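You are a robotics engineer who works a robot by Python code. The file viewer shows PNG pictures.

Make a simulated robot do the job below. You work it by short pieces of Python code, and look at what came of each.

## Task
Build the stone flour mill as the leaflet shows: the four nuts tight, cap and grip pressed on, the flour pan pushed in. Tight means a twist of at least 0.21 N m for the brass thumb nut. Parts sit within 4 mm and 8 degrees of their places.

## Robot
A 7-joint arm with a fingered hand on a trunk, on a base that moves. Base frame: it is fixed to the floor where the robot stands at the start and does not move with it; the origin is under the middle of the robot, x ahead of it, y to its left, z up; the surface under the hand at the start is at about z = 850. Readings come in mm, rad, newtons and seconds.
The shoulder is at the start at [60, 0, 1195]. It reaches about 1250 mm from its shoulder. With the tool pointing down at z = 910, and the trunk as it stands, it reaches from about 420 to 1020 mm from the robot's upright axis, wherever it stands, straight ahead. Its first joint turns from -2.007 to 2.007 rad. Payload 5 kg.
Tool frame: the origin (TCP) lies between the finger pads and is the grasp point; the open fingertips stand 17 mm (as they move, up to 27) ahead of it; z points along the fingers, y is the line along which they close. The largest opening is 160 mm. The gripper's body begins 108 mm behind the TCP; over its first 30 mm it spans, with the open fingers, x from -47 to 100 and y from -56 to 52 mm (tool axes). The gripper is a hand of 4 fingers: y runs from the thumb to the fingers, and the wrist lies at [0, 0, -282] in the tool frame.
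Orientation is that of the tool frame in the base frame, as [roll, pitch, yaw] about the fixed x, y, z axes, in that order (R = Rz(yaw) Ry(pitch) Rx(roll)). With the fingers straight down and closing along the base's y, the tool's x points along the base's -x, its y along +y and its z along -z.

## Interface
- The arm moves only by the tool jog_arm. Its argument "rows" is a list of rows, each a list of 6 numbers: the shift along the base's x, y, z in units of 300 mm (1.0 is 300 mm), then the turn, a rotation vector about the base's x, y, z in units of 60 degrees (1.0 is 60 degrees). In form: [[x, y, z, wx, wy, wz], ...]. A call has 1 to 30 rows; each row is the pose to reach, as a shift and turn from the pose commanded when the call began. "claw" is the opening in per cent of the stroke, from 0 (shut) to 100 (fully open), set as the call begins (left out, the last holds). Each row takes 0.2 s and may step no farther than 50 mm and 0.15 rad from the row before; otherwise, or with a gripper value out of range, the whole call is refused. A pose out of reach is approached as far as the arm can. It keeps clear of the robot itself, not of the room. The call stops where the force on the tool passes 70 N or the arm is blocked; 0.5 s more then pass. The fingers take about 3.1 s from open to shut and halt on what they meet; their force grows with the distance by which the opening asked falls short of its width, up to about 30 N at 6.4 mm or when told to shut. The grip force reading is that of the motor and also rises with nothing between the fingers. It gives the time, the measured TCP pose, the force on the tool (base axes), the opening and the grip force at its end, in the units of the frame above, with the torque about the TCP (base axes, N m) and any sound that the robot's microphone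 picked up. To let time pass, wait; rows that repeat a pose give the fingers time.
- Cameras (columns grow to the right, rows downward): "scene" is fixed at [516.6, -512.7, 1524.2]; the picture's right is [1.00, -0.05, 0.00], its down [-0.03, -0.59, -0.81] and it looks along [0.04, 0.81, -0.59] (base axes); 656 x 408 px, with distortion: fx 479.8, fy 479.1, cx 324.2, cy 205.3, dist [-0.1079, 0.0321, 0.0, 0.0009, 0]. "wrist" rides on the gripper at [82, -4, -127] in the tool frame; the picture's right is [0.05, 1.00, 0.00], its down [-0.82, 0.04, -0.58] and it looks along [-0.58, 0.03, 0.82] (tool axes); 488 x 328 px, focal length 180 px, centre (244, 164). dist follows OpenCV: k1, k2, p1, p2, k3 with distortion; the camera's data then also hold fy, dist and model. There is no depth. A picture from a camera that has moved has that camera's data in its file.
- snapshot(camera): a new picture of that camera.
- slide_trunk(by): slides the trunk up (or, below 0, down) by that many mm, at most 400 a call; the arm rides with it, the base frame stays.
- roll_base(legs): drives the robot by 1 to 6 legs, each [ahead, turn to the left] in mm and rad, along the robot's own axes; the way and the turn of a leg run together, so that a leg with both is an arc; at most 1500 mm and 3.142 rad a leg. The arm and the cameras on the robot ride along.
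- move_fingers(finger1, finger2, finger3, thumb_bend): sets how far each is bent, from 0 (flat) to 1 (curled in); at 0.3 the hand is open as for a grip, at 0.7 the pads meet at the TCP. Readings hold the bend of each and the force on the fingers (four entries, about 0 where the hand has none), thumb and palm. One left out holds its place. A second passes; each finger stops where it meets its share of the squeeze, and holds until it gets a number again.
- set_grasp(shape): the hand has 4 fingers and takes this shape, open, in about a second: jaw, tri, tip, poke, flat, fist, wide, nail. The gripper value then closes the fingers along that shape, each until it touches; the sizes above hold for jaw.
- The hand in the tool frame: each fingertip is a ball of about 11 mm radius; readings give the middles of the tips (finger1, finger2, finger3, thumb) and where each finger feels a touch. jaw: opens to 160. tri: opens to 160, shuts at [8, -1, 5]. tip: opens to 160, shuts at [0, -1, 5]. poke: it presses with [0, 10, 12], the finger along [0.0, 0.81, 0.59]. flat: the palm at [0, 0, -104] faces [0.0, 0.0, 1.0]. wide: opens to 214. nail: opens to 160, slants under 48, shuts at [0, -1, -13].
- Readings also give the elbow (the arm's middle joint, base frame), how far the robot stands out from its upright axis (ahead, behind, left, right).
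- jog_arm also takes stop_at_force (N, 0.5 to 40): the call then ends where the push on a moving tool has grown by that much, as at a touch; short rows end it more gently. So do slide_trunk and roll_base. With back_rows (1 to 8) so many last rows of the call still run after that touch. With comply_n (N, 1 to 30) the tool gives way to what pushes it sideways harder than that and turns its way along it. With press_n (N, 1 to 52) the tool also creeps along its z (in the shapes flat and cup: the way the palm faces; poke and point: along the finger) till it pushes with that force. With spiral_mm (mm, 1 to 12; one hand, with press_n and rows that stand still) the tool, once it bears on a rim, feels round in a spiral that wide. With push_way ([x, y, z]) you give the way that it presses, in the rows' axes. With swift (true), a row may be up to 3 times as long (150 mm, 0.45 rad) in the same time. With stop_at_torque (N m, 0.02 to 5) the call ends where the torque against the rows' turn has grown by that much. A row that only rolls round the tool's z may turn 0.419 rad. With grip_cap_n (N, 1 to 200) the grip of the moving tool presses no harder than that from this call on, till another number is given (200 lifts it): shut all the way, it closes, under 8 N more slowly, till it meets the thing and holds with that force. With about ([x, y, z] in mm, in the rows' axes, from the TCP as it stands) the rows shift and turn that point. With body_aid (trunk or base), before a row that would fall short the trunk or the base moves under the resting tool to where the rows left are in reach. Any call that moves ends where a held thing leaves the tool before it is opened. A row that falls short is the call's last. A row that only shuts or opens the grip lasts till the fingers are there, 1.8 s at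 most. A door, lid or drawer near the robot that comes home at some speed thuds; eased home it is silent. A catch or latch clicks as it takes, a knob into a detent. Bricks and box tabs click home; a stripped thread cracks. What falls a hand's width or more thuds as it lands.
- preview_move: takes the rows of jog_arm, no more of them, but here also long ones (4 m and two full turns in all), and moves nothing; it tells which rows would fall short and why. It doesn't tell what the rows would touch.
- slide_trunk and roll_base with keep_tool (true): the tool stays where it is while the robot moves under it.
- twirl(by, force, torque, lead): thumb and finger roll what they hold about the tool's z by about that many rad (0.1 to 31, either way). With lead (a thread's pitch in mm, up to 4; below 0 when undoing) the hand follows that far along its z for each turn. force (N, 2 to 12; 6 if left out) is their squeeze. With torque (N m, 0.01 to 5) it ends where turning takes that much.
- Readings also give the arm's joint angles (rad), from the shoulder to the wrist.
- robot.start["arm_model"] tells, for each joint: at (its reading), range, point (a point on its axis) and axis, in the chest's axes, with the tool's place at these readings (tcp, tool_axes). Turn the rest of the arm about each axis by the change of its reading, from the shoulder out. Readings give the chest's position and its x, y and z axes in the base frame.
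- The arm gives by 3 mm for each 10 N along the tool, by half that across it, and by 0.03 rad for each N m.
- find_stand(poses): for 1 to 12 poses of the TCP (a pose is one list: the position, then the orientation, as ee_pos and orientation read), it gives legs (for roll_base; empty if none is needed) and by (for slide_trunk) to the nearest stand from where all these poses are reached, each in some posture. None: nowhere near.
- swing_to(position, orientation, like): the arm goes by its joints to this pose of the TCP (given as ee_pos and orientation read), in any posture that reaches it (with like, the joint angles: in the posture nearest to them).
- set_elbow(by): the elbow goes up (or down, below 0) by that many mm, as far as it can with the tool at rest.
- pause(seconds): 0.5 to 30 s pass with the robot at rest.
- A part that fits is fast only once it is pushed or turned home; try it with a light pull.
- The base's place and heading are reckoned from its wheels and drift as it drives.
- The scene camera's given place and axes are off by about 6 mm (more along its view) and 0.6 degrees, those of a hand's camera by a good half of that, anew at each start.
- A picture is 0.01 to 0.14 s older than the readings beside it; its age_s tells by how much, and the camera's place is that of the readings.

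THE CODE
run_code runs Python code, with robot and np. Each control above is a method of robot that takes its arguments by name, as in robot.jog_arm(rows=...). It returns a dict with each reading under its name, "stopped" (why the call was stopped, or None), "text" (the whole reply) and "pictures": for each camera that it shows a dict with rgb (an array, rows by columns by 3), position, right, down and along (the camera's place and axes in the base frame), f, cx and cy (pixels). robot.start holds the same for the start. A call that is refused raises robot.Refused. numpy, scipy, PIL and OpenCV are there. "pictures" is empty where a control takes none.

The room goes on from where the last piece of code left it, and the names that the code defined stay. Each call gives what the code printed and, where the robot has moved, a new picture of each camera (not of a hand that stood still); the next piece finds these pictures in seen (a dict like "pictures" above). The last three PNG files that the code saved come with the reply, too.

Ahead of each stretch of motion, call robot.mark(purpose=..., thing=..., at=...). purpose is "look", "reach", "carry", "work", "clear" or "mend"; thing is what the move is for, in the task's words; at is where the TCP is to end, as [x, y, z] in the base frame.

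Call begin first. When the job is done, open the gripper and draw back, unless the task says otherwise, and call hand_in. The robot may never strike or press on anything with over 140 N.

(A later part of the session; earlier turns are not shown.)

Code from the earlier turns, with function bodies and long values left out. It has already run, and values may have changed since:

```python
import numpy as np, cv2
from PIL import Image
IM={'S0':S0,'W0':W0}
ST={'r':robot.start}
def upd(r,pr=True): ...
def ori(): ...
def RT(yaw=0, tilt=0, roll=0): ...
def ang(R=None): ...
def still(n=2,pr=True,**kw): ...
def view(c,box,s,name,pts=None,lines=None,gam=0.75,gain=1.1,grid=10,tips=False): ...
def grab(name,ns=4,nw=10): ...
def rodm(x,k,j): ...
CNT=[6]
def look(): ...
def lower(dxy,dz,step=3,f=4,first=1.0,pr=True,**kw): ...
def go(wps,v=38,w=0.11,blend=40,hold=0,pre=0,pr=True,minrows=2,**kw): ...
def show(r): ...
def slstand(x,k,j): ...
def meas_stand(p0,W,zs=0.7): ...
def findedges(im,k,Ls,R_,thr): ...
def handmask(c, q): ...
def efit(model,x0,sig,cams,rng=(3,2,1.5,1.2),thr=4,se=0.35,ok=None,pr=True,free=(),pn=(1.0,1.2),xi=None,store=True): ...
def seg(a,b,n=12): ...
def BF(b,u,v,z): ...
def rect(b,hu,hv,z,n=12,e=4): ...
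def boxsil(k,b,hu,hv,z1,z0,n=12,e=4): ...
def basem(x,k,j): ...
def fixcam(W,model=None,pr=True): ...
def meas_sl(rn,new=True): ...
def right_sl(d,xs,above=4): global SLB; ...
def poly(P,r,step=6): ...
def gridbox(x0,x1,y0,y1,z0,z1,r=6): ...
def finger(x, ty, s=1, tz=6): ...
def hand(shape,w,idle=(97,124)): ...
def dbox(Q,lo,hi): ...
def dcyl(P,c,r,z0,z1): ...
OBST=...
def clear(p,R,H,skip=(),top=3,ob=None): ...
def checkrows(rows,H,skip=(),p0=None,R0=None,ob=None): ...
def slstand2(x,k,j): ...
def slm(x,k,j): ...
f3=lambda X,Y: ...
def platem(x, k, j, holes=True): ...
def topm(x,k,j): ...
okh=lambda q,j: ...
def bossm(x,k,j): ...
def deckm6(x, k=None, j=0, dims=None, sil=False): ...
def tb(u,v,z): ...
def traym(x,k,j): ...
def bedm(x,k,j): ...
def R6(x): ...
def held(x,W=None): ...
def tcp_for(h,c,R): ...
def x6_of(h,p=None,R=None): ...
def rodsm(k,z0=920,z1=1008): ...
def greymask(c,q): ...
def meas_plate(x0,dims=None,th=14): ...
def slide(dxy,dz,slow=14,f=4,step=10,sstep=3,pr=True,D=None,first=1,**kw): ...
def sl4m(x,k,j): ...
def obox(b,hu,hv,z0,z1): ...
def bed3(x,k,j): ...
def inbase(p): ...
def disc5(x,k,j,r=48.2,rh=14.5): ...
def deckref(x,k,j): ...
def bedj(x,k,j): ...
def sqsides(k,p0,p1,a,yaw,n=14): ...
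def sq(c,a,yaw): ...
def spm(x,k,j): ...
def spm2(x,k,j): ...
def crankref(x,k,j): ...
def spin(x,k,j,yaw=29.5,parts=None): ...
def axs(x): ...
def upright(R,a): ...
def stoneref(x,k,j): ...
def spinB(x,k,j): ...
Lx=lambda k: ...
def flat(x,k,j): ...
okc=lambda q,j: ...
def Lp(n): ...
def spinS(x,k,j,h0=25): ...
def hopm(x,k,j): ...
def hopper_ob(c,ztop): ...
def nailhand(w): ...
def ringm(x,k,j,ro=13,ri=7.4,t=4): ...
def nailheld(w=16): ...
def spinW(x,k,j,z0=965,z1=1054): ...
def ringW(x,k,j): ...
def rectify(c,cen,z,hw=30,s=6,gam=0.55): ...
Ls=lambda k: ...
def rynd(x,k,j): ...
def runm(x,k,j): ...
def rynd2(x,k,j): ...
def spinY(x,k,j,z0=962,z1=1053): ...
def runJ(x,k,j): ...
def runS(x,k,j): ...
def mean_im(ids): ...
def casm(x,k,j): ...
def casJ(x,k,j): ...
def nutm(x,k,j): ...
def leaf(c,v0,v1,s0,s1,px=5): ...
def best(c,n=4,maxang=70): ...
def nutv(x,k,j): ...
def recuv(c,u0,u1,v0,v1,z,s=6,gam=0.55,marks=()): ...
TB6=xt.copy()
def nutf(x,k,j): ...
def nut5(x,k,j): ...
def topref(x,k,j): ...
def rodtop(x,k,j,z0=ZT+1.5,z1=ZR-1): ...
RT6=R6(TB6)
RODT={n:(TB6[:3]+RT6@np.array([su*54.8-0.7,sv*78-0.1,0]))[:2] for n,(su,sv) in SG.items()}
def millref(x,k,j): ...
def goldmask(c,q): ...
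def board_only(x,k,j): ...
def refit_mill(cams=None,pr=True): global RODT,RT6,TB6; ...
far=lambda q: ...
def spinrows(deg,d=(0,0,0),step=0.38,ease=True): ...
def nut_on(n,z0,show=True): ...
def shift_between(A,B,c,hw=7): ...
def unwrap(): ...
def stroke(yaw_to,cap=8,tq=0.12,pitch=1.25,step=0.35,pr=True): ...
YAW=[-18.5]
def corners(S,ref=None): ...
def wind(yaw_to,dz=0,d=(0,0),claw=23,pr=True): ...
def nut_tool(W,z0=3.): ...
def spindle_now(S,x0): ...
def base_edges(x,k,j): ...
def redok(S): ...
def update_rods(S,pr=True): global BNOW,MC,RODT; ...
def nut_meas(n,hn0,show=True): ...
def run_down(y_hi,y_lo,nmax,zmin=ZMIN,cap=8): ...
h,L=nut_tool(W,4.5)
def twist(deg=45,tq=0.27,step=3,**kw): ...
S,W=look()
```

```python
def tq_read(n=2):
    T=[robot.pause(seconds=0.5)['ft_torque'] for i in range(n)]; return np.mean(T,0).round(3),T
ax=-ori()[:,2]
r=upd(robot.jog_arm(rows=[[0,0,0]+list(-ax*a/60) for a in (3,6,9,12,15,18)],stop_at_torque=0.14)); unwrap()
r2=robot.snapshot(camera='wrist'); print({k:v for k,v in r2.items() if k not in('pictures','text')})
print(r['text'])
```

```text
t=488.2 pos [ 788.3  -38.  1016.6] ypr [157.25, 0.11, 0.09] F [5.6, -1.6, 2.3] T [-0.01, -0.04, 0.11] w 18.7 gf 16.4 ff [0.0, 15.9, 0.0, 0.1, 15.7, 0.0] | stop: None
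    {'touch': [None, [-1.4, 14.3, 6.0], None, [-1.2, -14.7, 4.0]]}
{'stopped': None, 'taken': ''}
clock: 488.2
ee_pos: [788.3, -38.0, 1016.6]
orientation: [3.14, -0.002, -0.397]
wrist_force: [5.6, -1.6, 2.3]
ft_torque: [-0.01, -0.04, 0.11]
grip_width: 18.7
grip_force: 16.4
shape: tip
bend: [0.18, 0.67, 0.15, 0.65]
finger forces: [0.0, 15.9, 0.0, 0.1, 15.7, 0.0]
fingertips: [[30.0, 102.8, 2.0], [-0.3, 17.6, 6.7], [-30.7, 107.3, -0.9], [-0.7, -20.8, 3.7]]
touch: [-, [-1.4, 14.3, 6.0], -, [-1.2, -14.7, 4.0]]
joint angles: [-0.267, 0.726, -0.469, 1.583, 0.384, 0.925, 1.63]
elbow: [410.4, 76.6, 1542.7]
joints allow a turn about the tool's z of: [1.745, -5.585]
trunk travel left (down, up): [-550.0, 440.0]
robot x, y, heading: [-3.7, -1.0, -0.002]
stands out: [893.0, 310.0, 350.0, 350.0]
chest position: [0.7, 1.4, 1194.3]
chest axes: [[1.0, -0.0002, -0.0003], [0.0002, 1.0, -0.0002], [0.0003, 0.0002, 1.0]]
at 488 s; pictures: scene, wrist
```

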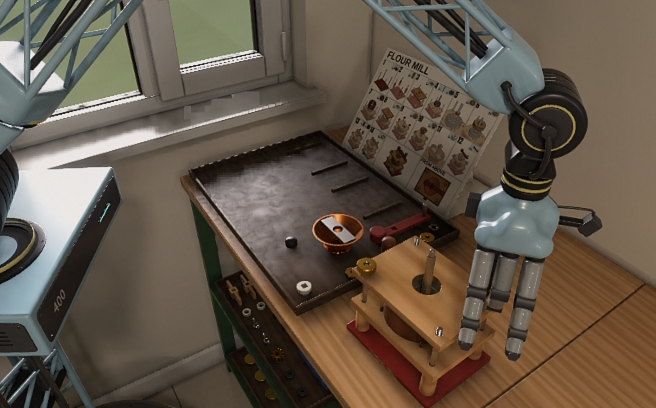

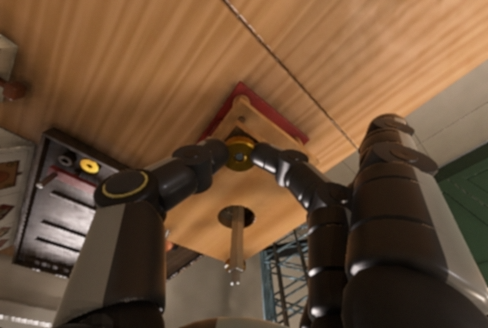

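```python
S,W=look()
for n in range(CNT[0]-4,CNT[0]+1):
    Sx=IM['S%d'%n]; b=efit(base_edges,BNOW,[3,3,2],[Sx],ok=redok(Sx),pr=False); t=efit(board_only,TB6,[3,3,0.1,2,1,1],[Sx],ok=lambda q,j:greymask(Sx,q),pr=False)
    print(n,round(ang(Sx['R'])[0]),Sx['tcp'],b.round(2),t.round(2))
a=view(IM['W%d'%(CNT[0]-1)],(200,110,280,190),9,None,grid=0,gam=0.55); b=view(W,(200,110,280,190),9,None,grid=0,gam=0.55)
Image.fromarray(np.hstack([a,b])).save('w.png')
```

```text
116 29 [ 785.2  -36.9 1017.4] [696.64  -1.76  32.75] [697.67  -0.31 997.58  32.08  -0.45  -0.2 ]
117 156 [ 786.6  -36.2 1019.8] [696.62  -1.79  32.72] [697.64  -0.12 997.58  32.3   -0.33   0.03]
118 -140 [ 785.4  -35.4 1016.7] [696.65  -1.76  32.76] [697.69  -0.08 997.58  32.34  -0.38  -0.07]
119 175 [ 786.7  -37.5 1016.6] [696.62  -1.75  32.74] [697.42   0.75 997.58  32.6   -0.32  -0.02]
120 157 [ 788.3  -38.  1016.6] [696.65  -1.72  32.76] [697.55   0.66 997.58  32.53  -0.26   0.01]
at 488 s; pictures: w.png
```

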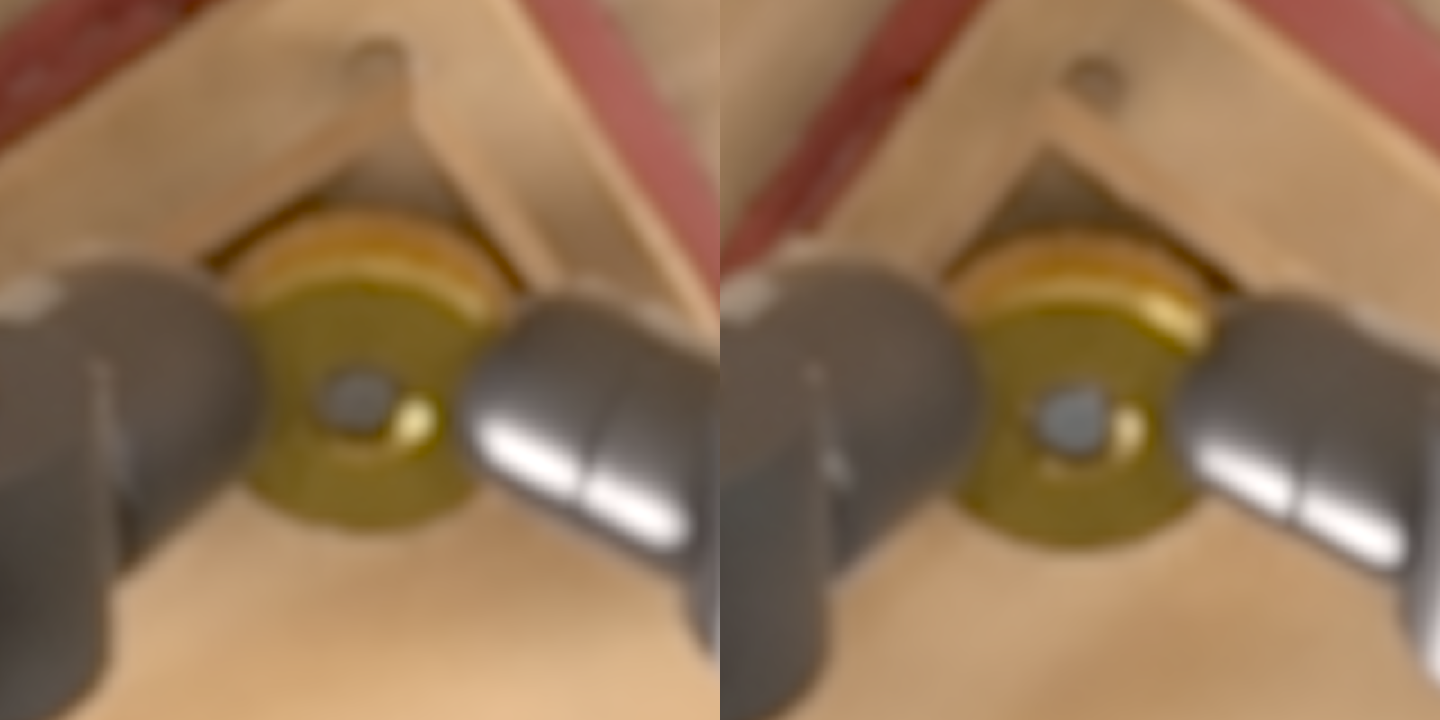

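```python
Sa=IM['S118']
wind(-140,dz=0.3)
S,W=look(); h,L=nut_tool(W,4.5); print(h, shift_between(Sa,S,np.r_[RODT['FR'],1011],hw=7))
a=view(Sa,(475,280,510,312),18,None,grid=0); b=view(S,(475,280,510,312),18,None,grid=0)
Image.fromarray(np.hstack([a,b])).save('s.png')
```

```text
t=491.6 pos [ 786.4  -37.9 1016.1] ypr [-139.61, -0.4, 0.03] F [0.2, 0.3, 1.7] T [0.06, 0.04, -0.01] w 37.7 gf 0.1 ff [0.1, 0.1, 0.0, 0.0, 0.0, 0.1] | stop: None
[ 0.05 -1.47  4.34] [-0.17  0.04  0.98]
at 492 s; pictures: scene, wrist, s.png
```

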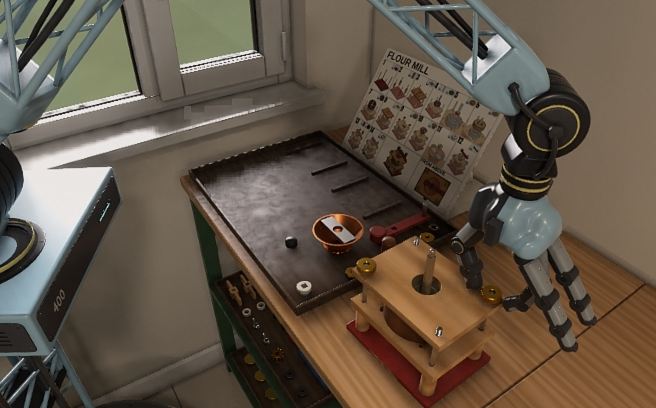

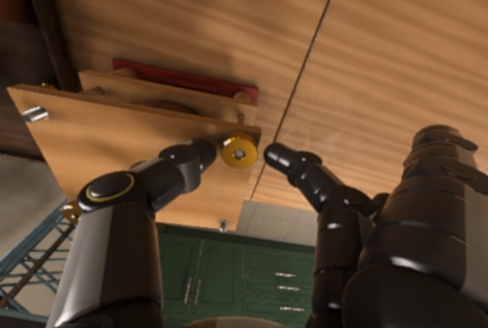

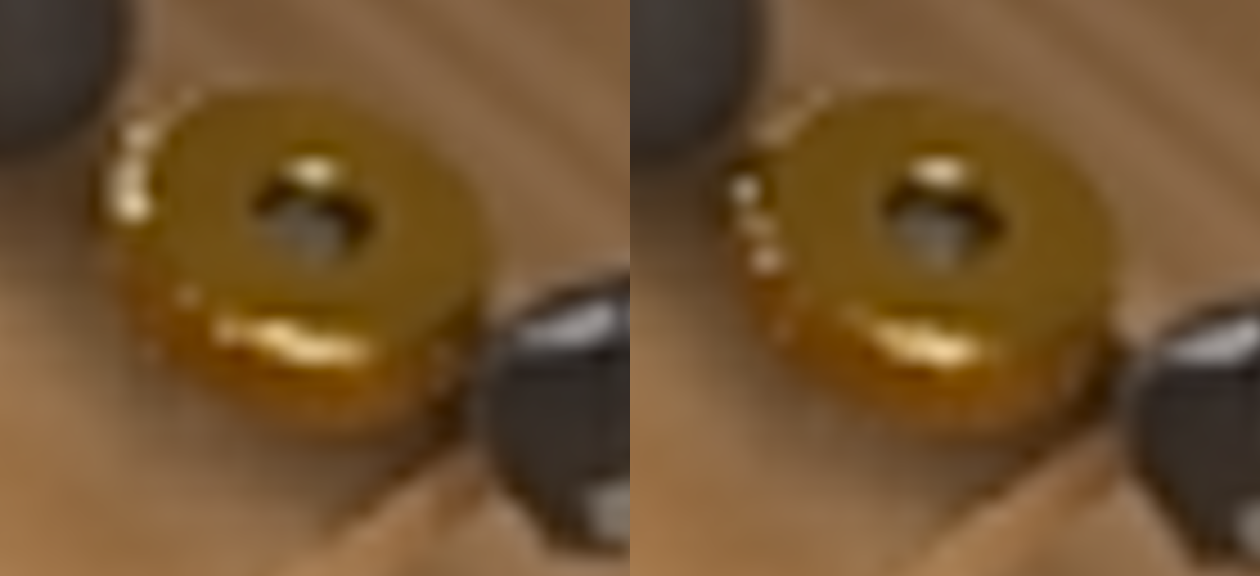

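```python
upd(robot.jog_arm(rows=[[0,0,0.8/300,0,0,0]]*3,claw=0,grip_cap_n=16))
r=twist(56,0.24,step=7)
print(np.array(ST['r']['fingertips']).round(1))
S,W=look(); h,L=nut_tool(W,4.5); print(h)
view(W,(150,60,330,220),5,'w.png',grid=0)
```

```text
t=493.2 pos [ 786.4  -38.  1016. ] ypr [-139.89, -0.29, 0.09] F [-0.16, 0.03, 1.36] T [0.06, 0.04, 0.0] w 21.8 gf 16.0 ff [0.1, 13.5, 0.0, 0.1, 13.3, 0.0] | stop: None
    {'touch': [None, [0.0, 13.6, 5.0], None, [-0.4, -16.4, 3.8]]}
t=495.6 pos [ 787.9  -38.6 1021. ] ypr [164.3, -0.11, 0.21] F [0.7, -2.2, 11.0] T [0.01, 0.01, 0.1] w 20.7 gf 4.6 ff [0.1, 7.7, 0.0, 0.1, 6.8, 0.0] | stop: None
    {'touch': [None, [-0.9, 14.8, 8.8], None, [-0.3, -15.2, 9.0]]}
turned 55.8
[[ 29.6 112.7  -6.1]
 [ -0.7  16.9   5.4]
 [-30.3 113.   -6.6]
 [  0.2 -21.1   2.6]]
[ 4.4  -0.64  1.85]
at 496 s; pictures: scene, wrist, w.png
```

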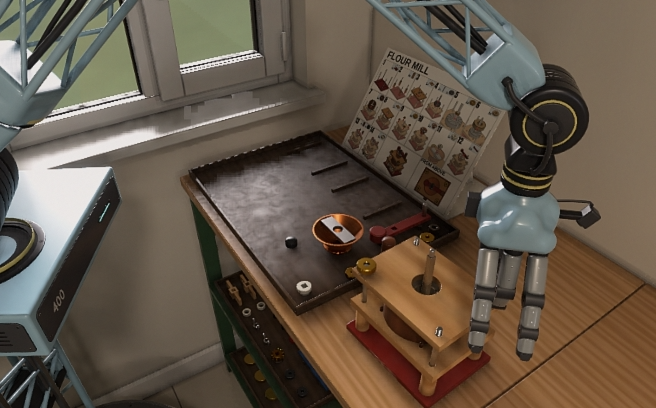

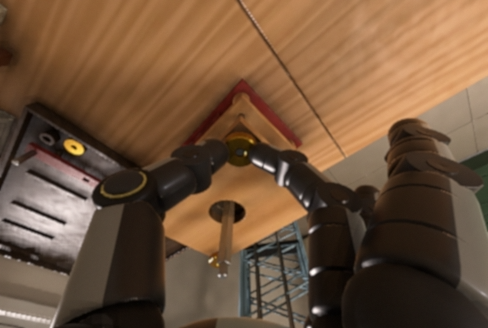

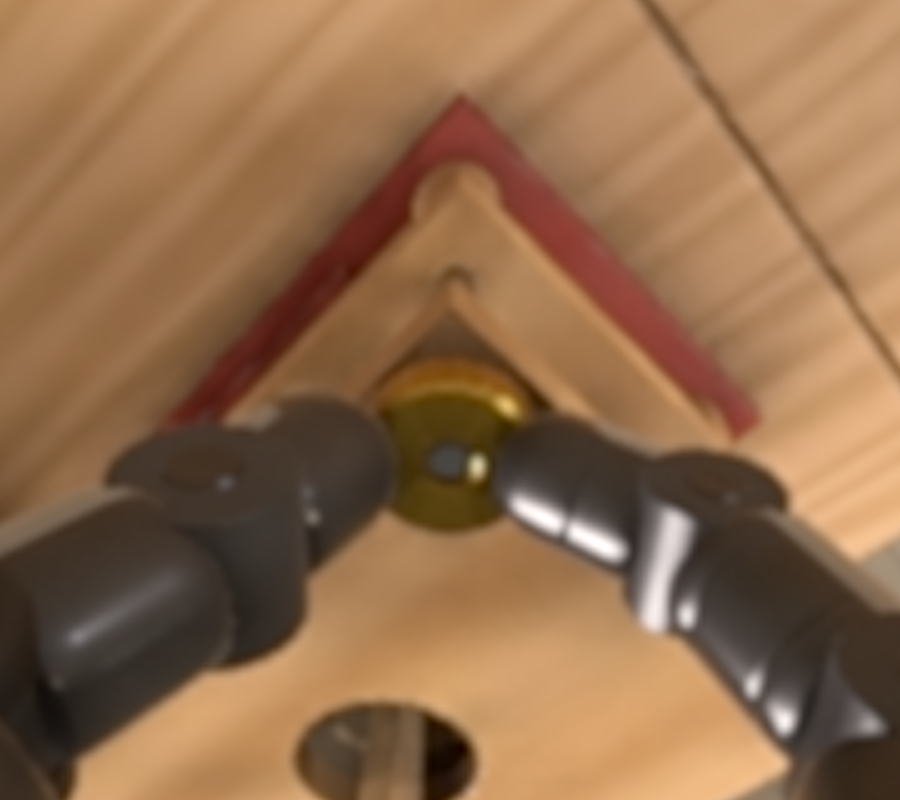

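```python
robot.mark(purpose='mend',thing='brass thumb nut',at=[*map(float,RODT['FR']),1000])
upd(robot.jog_arm(rows=[[0,0,z/300,0,0,0] for z in (0,6,16,20)],claw=30))
upd(robot.set_grasp(shape='nail'))
Sh,W=look(); Sh=grab('H',24,2)[0]
Sref=mean_im([104,105]) if False else IM['S%d'%[n for n in range(95,112) if abs(IM['S%d'%n]['tcp'][2]-899)<0.3][0]]
for nm,c in (('board NL',TB6[:3]+RT6@[-68,70,-5]),('board NR',TB6[:3]+RT6@[-66,-92,-5]),('deck NR',TB6[:3]+RT6@[-66,-92,-73]),('deck NL',TB6[:3]+RT6@[-66,92,-73]),('nut NL',np.r_[RODT['NL'],1011]),('sleeve NR',np.r_[RODT['NR'],866])):
    print(nm,shift_between(Sref,Sh,c,hw=7).round(2))
view(Sh,(335,215,535,408),6,'s.png',grid=0)
```

```text
t=498.7 pos [ 787.3  -36.  1036.8] ypr [164.3, -0.11, 0.21] F [0.2, 0.4, 0.6] T [-0.05, -0.05, -0.01] w 48.1 gf 0.0 ff [0.0, 0.0, 0.1, 0.1, 0.0, 0.1] | stop: None
t=499.6 pos [ 787.5  -36.1 1036.7] ypr [164.3, -0.11, 0.21] F [0.0, 0.1, -0.4] T [0.01, 0.02, 0.02] w 159.7 gf 0.1 ff [0.1, 0.0, 0.1, 0.0, 0.1, 0.1] | stop: None
board NL [-0.09 -0.01  0.95]
board NR [-0.21 -0.51  0.98]
deck NR [-0.27 -0.43  0.96]
deck NL [-0.4  -0.32  0.85]
nut NL [-0.15 -0.04  0.96]
sleeve NR [-0.28  0.11  0.99]
at 500 s; pictures: scene, wrist, s.png
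```

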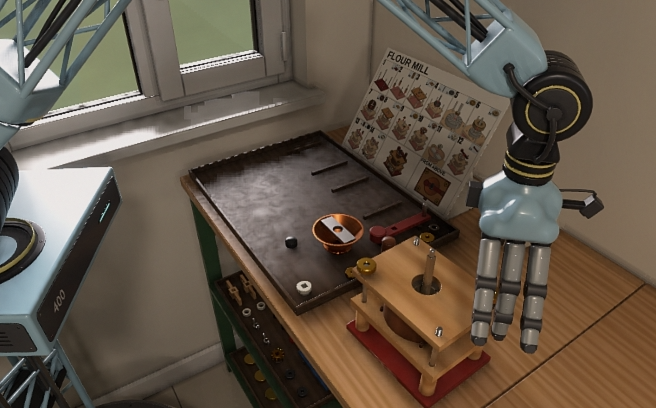

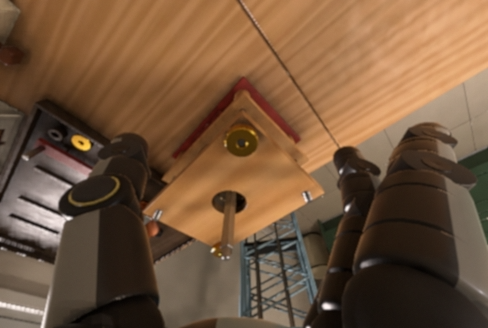

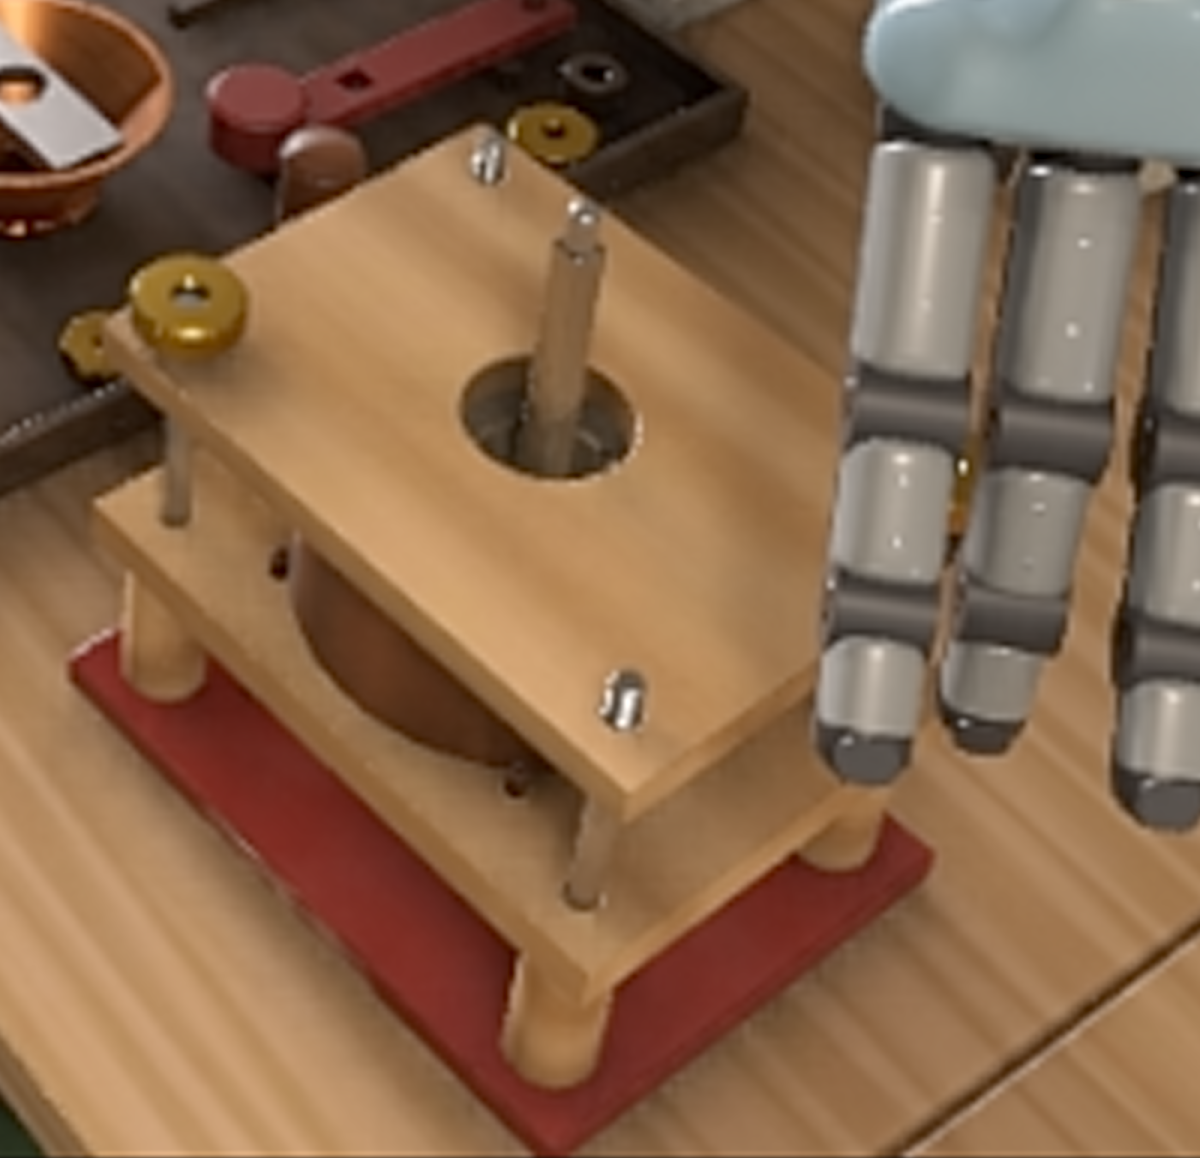

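```python
YAW[0]=-195.7
for yw in (0,-10,-30,-60,-88,-100,-113,-138,-200): print(yw,[clear(np.r_[RODT['FR'],996.8],RT(yw),H_,skip=('rFR','casing'),top=2,ob={k:v for k,v in OBST.items() if k!='board'})[0][:2] for H_ in (nailheld(18),nailhand(37))])
rows=spinrows(181,step=0.3); last=rows[-1]
rows+=[[0,0,-z/300]+last[3:] for z in (8,16,20)]
upd(robot.jog_arm(rows=rows,claw=24)); YAW[0]=-14; unwrap()
S,W=look(); h,L=nut_tool(W,4.5); print(h,np.array(ST['r']['fingertips']).round(1))
view(W,(150,60,330,220),5,'w.png',grid=0,lines=L)
```

```text
0 [(35.3, 'spindle'), (35.3, 'spindle')]
-10 [(33.8, 'spindle'), (33.8, 'spindle')]
-30 [(33.8, 'spindle'), (33.8, 'spindle')]
-60 [(37.8, 'rNR'), (32.9, 'rNR')]
-88 [(18.7, 'spindle'), (14.9, 'spindle')]
-100 [(9.2, 'spindle'), (2.8, 'spindle')]
-113 [(7.3, 'spindle'), (0.1, 'spindle')]
-138 [(27.5, 'spindle'), (25.3, 'spindle')]
-200 [(21.1, 'rNR'), (28.0, 'rNR')]
t=503.1 pos [ 786.3  -36.5 1016.6] ypr [-14.93, 0.0, 0.15] F [-0.5, 0.5, 0.6] T [-0.02, 0.0, 0.01] w 38.5 gf 0.1 ff [0.0, 0.1, 0.1, 0.1, 0.0, 0.1] | stop: None
[-0.23 -2.44  4.86] [[ 30.7 121.7 -12.9]
 [  0.2  30.2 -11.2]
 [-30.3 125.6 -15. ]
 [  0.3 -32.  -14. ]]
at 503 s; pictures: scene, wrist, w.png
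```

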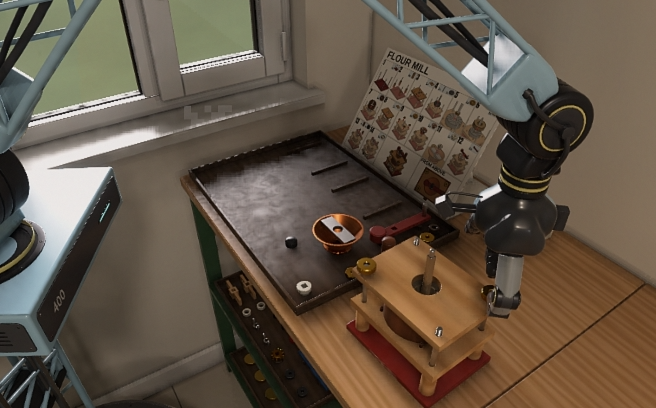

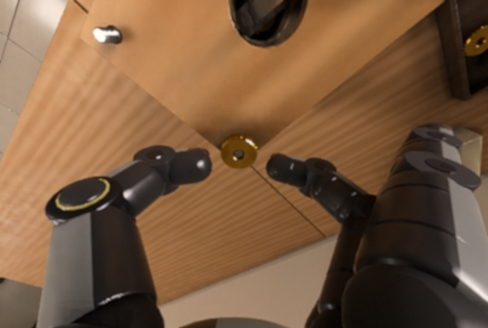

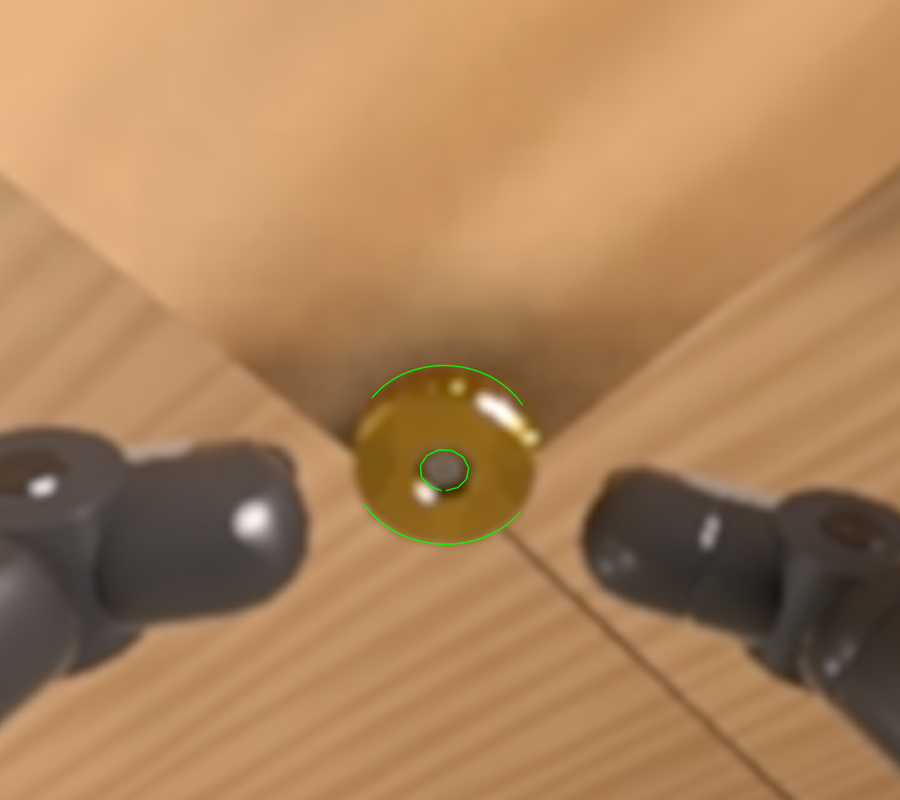

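```python
d=ori()@np.array([-0.2,-1.2,0])
upd(robot.jog_arm(rows=[[d[0]/300,d[1]/300,-z/300,0,0,0] for z in (4,9,13,16,18,19.5,20.7,21.8)],stop_at_force=1.5))
S,W=look(); h,L=nut_tool(W,-15); print(h,np.array(ST['r']['fingertips']).round(1))
view(W,(150,80,330,240),5,'w.png',grid=0,lines=L)
```

```text
t=505.2 pos [786.1 -37.6 995. ] ypr [-14.93, 0.0, 0.21] F [-0.2, 1.1, 4.6] T [0.1, 0.03, 0.0] w 39.8 gf 0.1 ff [0.0, 0.0, 0.0, 0.0, 0.1, 0.0] | stop: None
[  0.59  -0.41 -16.26] [[ 30.7 121.7 -12.9]
 [ -0.6  29.7 -12.8]
 [-30.3 125.6 -15. ]
 [  0.3 -32.  -14. ]]
at 505 s; pictures: scene, wrist, w.png
```

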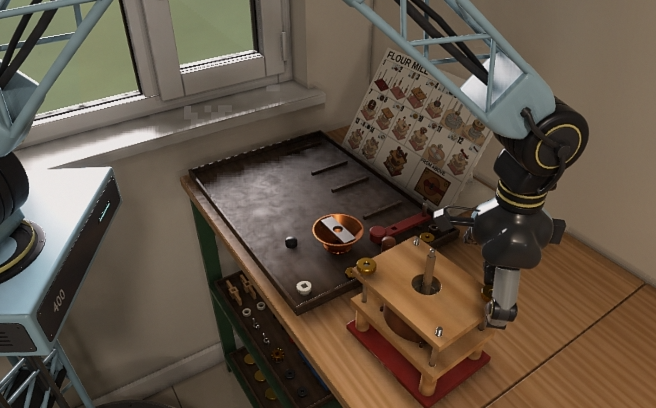

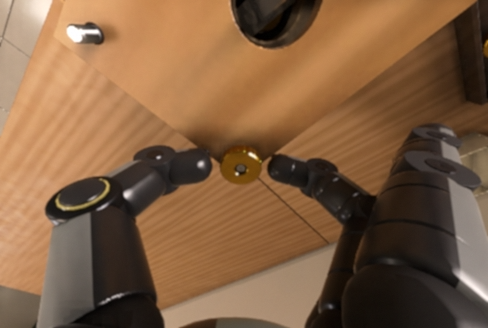

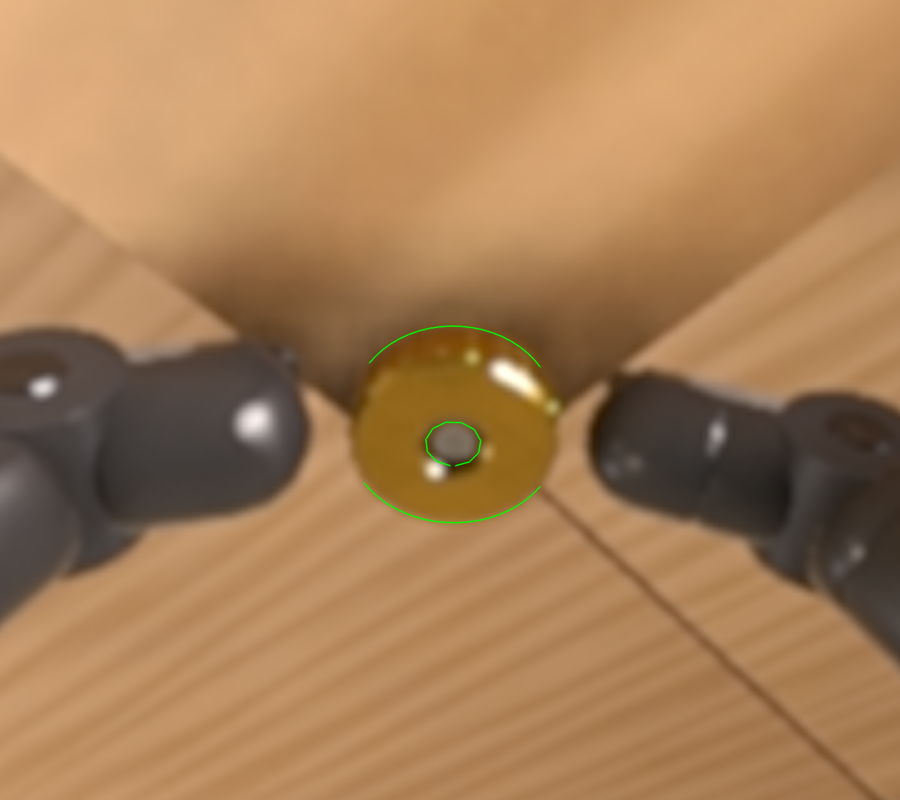

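```python
upd(robot.jog_arm(rows=[[0,0,1.2/300,0,0,0]]*4,claw=0,grip_cap_n=20))
print(np.array(ST['r']['fingertips']).round(1))
S,W=look(); view(W,(150,80,330,240),5,'w.png',grid=0)
```

```text
t=506.4 pos [787.2 -37.5 996.4] ypr [-14.82, -0.11, 0.03] F [-0.32, 1.3, 1.86] T [0.05, 0.14, 0.12] w 25.0 gf 0.0 ff [0.0, 0.2, 0.1, 0.0, 0.1, 0.0] | stop: None
[[ 29.9 121.6 -11. ]
 [  0.4  23.3 -11. ]
 [-30.3 125.6 -15. ]
 [  0.1 -25.1 -14.1]]
at 506 s; pictures: scene, wrist, w.png
```

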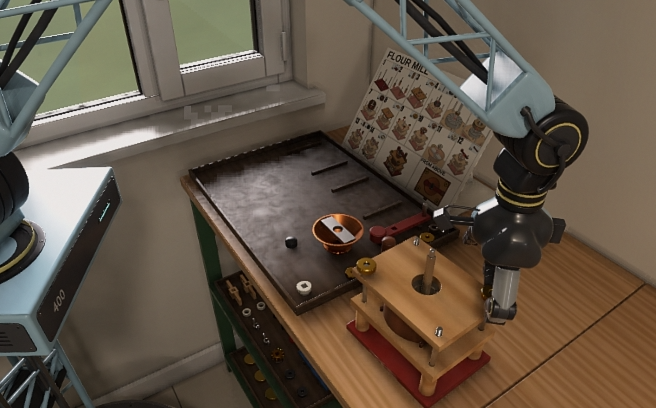

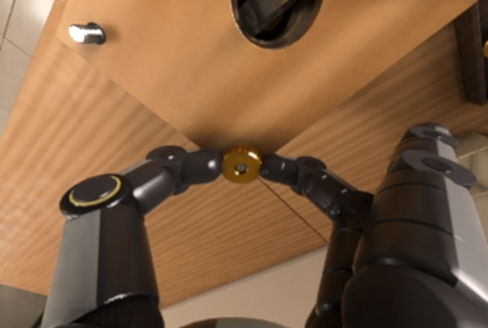

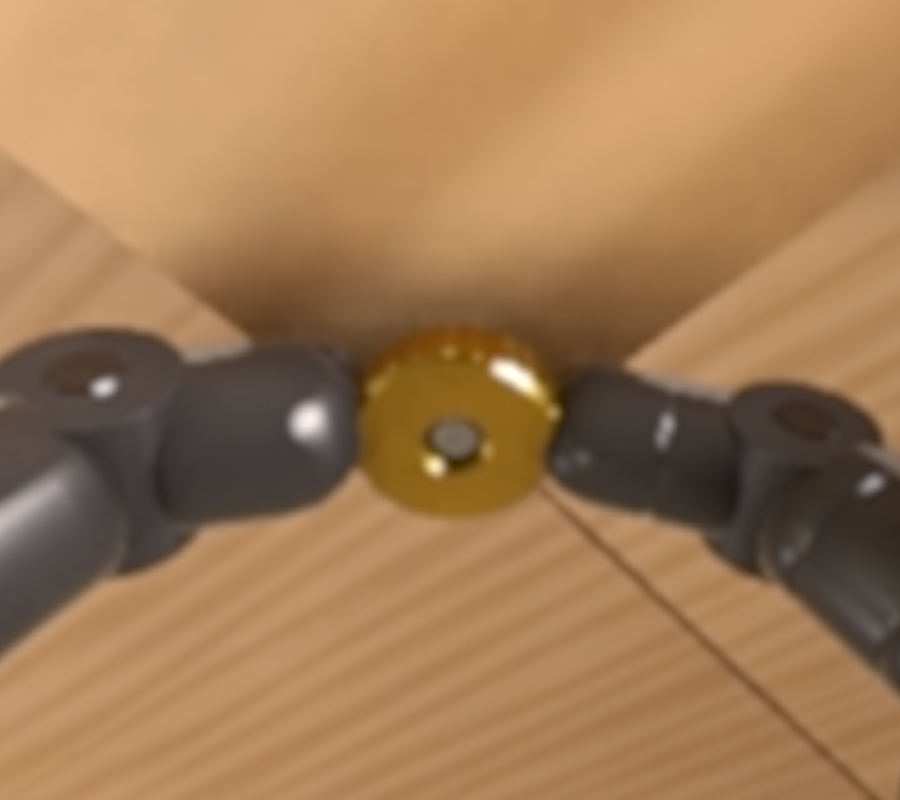

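```python
still(3)
print(np.array(ST['r']['fingertips']).round(1))
S,W=look(); view(W,(150,80,330,240),5,'w.png',grid=0)
```

```text
t=507.6 pos [786.4 -40.3 996.2] ypr [-14.93, 0.0, 0.15] F [-1.05, -1.92, 3.56] T [-0.07, 0.0, 0.04] w 26.6 gf 6.3 ff [0.0, 0.0, 0.0, 0.0, 0.0, 0.1] | stop: None
[[ 29.9 121.6 -11. ]
 [  0.3  25.6 -12.2]
 [-30.3 125.6 -15. ]
 [  0.4 -20.7 -13.9]]
at 508 s; pictures: scene, wrist, w.png
```

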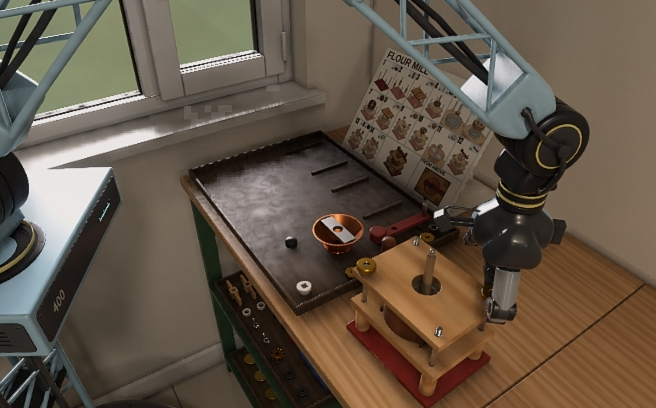

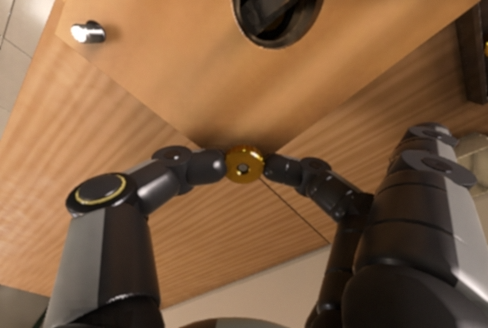

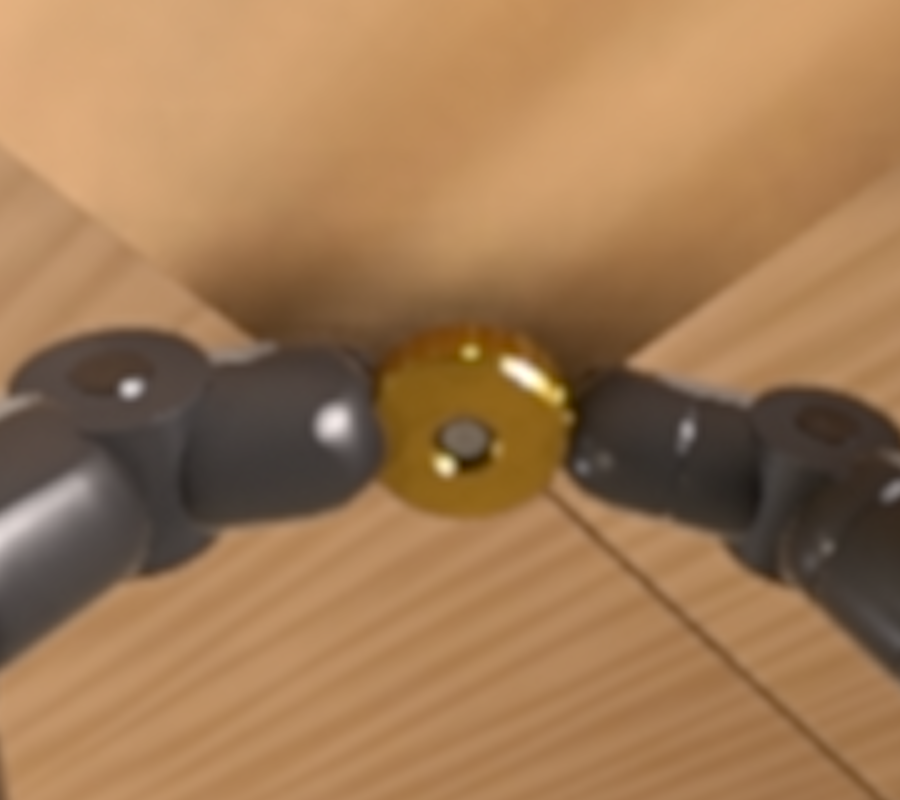

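```python
r=upd(robot.pause(seconds=0.5)); print(r['text'])
S,W=look(); view(W,(200,130,290,200),12,'w.png',grid=0,gam=0.55,tips=True)
view(S,(455,255,545,345),10,'s.png',grid=0)
```

```text
t=508.2 pos [785.4 -38.8 995.2] ypr [-14.93, 0.0, 0.15] F [-0.23, -1.88, 0.02] T [0.03, -0.01, 0.04] w 21.9 gf 20.2 ff [0.0, 12.8, 0.0, 0.0, 13.9, 0.0] | stop: None
    {'touch': [None, [-0.2, 14.7, -13.7], None, [-0.4, -15.2, -14.2]]}
clock: 508.2
ee_pos: [785.4, -38.8, 995.2]
orientation: [3.139, 0.0, 2.881]
wrist_force: [-0.5, -0.9, -0.2]
mean force: [-0.23, -1.88, 0.02]
ft_torque: [0.03, -0.01, 0.04]
grip_width: 21.9
grip_force: 20.2
shape: nail
bend: [0.11, 0.71, 0.08, 0.57]
finger forces: [0.0, 12.8, 0.0, 0.0, 13.9, 0.0]
fingertips: [[29.7, 114.0, -5.9], [-0.3, 20.0, -14.0], [-30.3, 116.9, -8.0], [-0.7, -19.5, -14.8]]
touch: [-, [-0.2, 14.7, -13.7], -, [-0.4, -15.2, -14.2]]
joint angles: [0.255, 0.717, 0.293, 1.599, -0.25, 0.864, -1.176]
elbow: [411.7, -77.3, 1542.9]
trunk travel left (down, up): [-550.0, 440.0]
robot x, y, heading: [-3.8, -1.0, -0.002]
stands out: [860.0, 310.0, 350.0, 350.0]
chest position: [0.9, 1.1, 1194.9]
chest axes: [[1.0, 0.0003, -0.0001], [-0.0003, 1.0, 0.0], [0.0001, 0.0, 1.0]]
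at 508 s; pictures: scene, wrist, w.png, s.png
```

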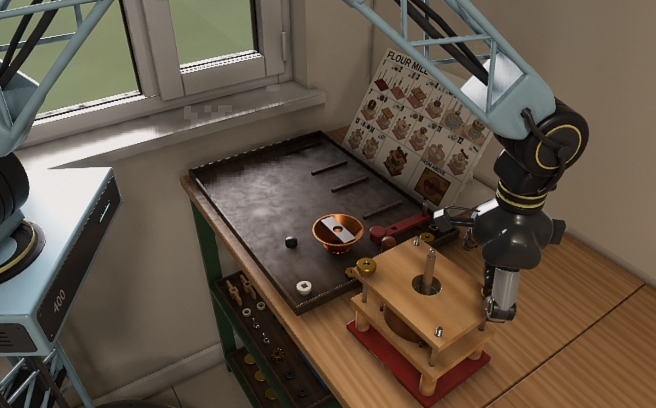

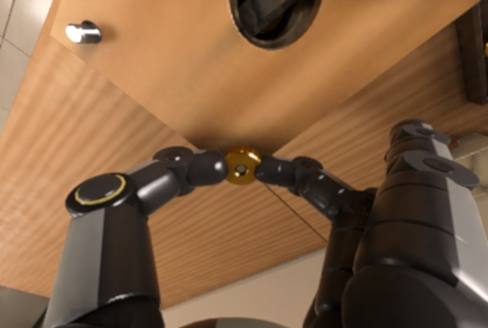

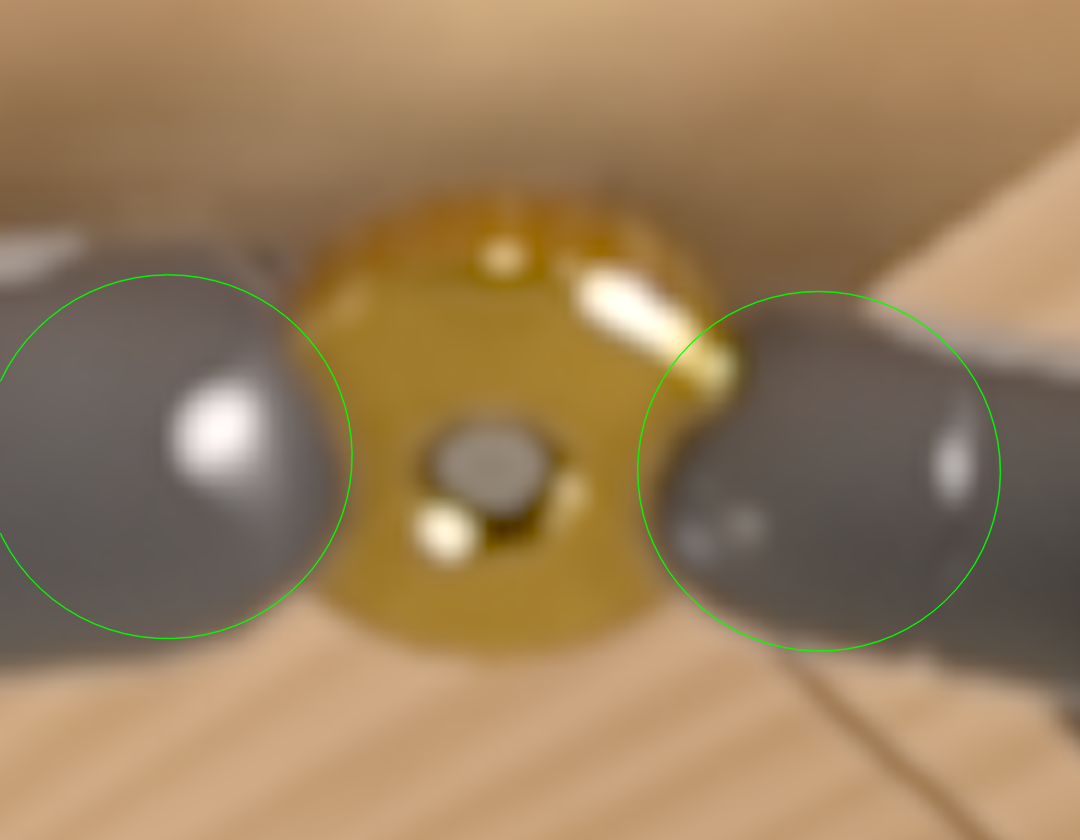

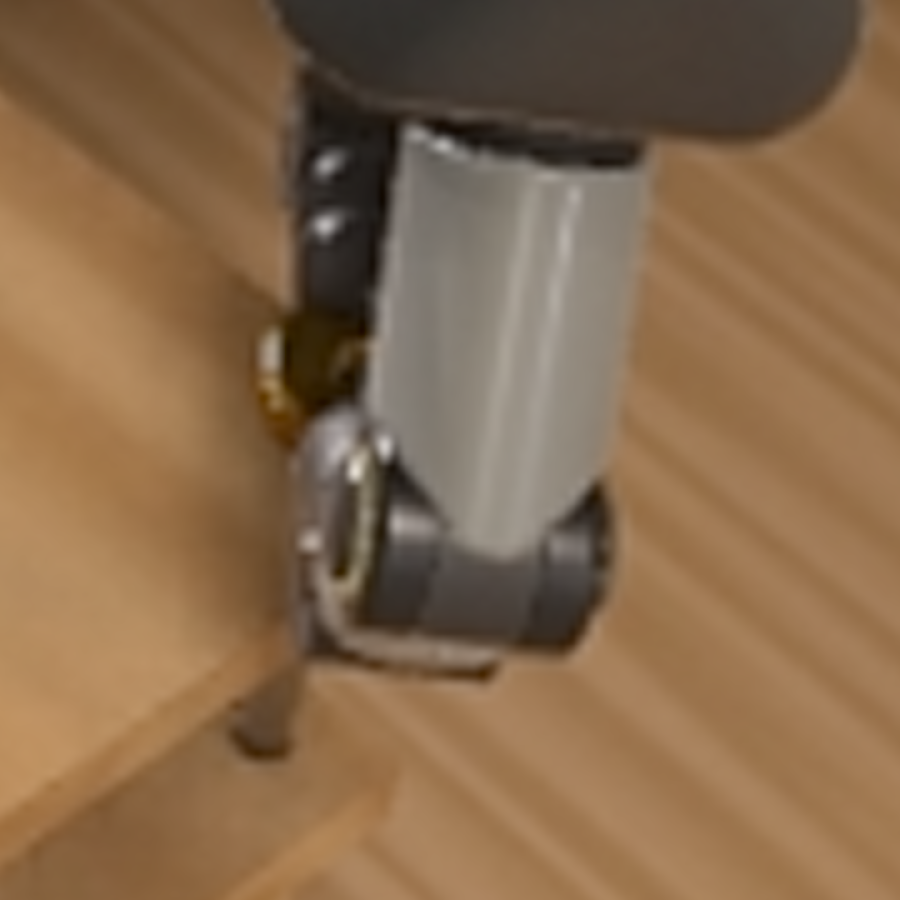

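```python
r=twist(65,0.25,step=5)
print(np.array(ST['r']['fingertips']).round(1))
S,W=look(); view(W,(150,80,330,240),5,'w.png',grid=0)
```

```text
t=512.4 pos [787.4 -42.2 995.7] ypr [-80.08, 0.4, -0.32] F [-1.2, -10.3, 1.8] T [0.16, -0.04, 0.14] w 17.8 gf 19.8 ff [0.0, 14.0, 0.0, 0.0, 19.7, 0.0] | stop: None
    {'touch': [None, [-0.1, 13.8, -14.3], None, [1.5, -13.0, -14.9]]}
turned 65.1
[[ 30.3  95.5   4.3]
 [  0.2  19.  -13.6]
 [-29.   95.9   5. ]
 [  0.3 -18.7 -15.3]]
at 512 s; pictures: scene, wrist, w.png
```

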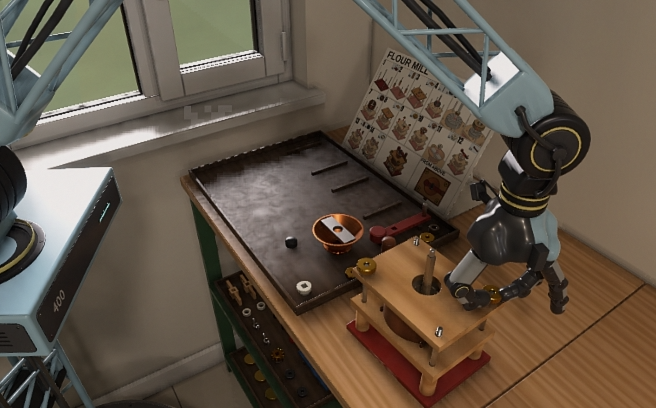

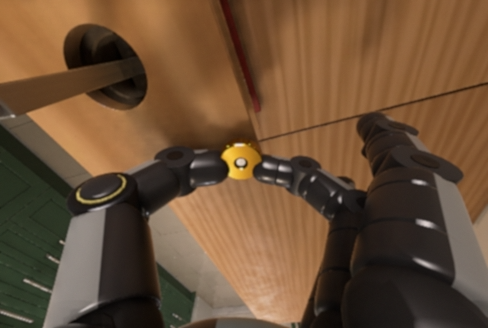

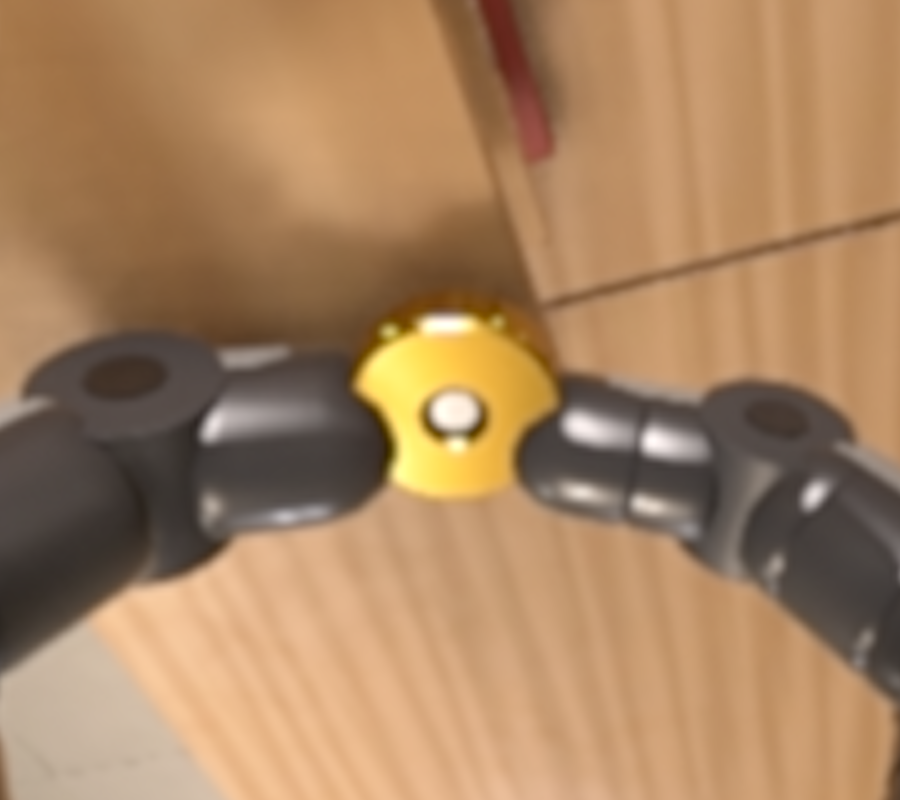

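```python
YAW[0]=-80
upd(robot.jog_arm(rows=[[0,0,0.5/300,0,0,0]]*3,claw=24))
wind(-22,claw=24)
S,W=look(); h,L=nut_tool(W,-15.5); print(h,np.array(ST['r']['fingertips']).round(1))
update_rods(S)
view(W,(150,80,330,240),5,'w.png',grid=0,lines=L)
```

```text
t=515.7 pos [786.8 -38.6 995.3] ypr [-80.13, 0.34, -0.44] F [-0.27, 0.45, 1.8] T [-0.02, 0.06, -0.01] w 38.9 gf 0.1 ff [0.1, 0.1, 0.0, 0.0, 0.5, 0.1] | stop: None
    {'touch': [None, None, None, [-1.2, -25.8, -0.8]]}
t=517.1 pos [785.5 -40.6 996.3] ypr [-21.75, -0.17, -0.03] F [-0.2, 0.6, 1.4] T [-0.01, 0.0, 0.03] w 38.9 gf 0.1 ff [0.0, 0.0, 0.0, 0.0, 0.0, 0.0] | stop: None
[  1.31   2.3  -15.64] [[ 29.8 123.9 -15.4]
 [  0.   30.2 -12.9]
 [-29.9 123.  -12.6]
 [ -0.2 -32.1 -14.3]]
fit [696.63  -1.71  32.92] sd [0.33 0.3  0.24] n 26 mad 0.09 []
rods {'NL': [608.87, 34.98], 'FL': [700.78, 94.67], 'FR': [785.75, -36.16], 'NR': [693.84, -95.85]} [697.31  -0.59]
at 517 s; pictures: scene, wrist, w.png
```

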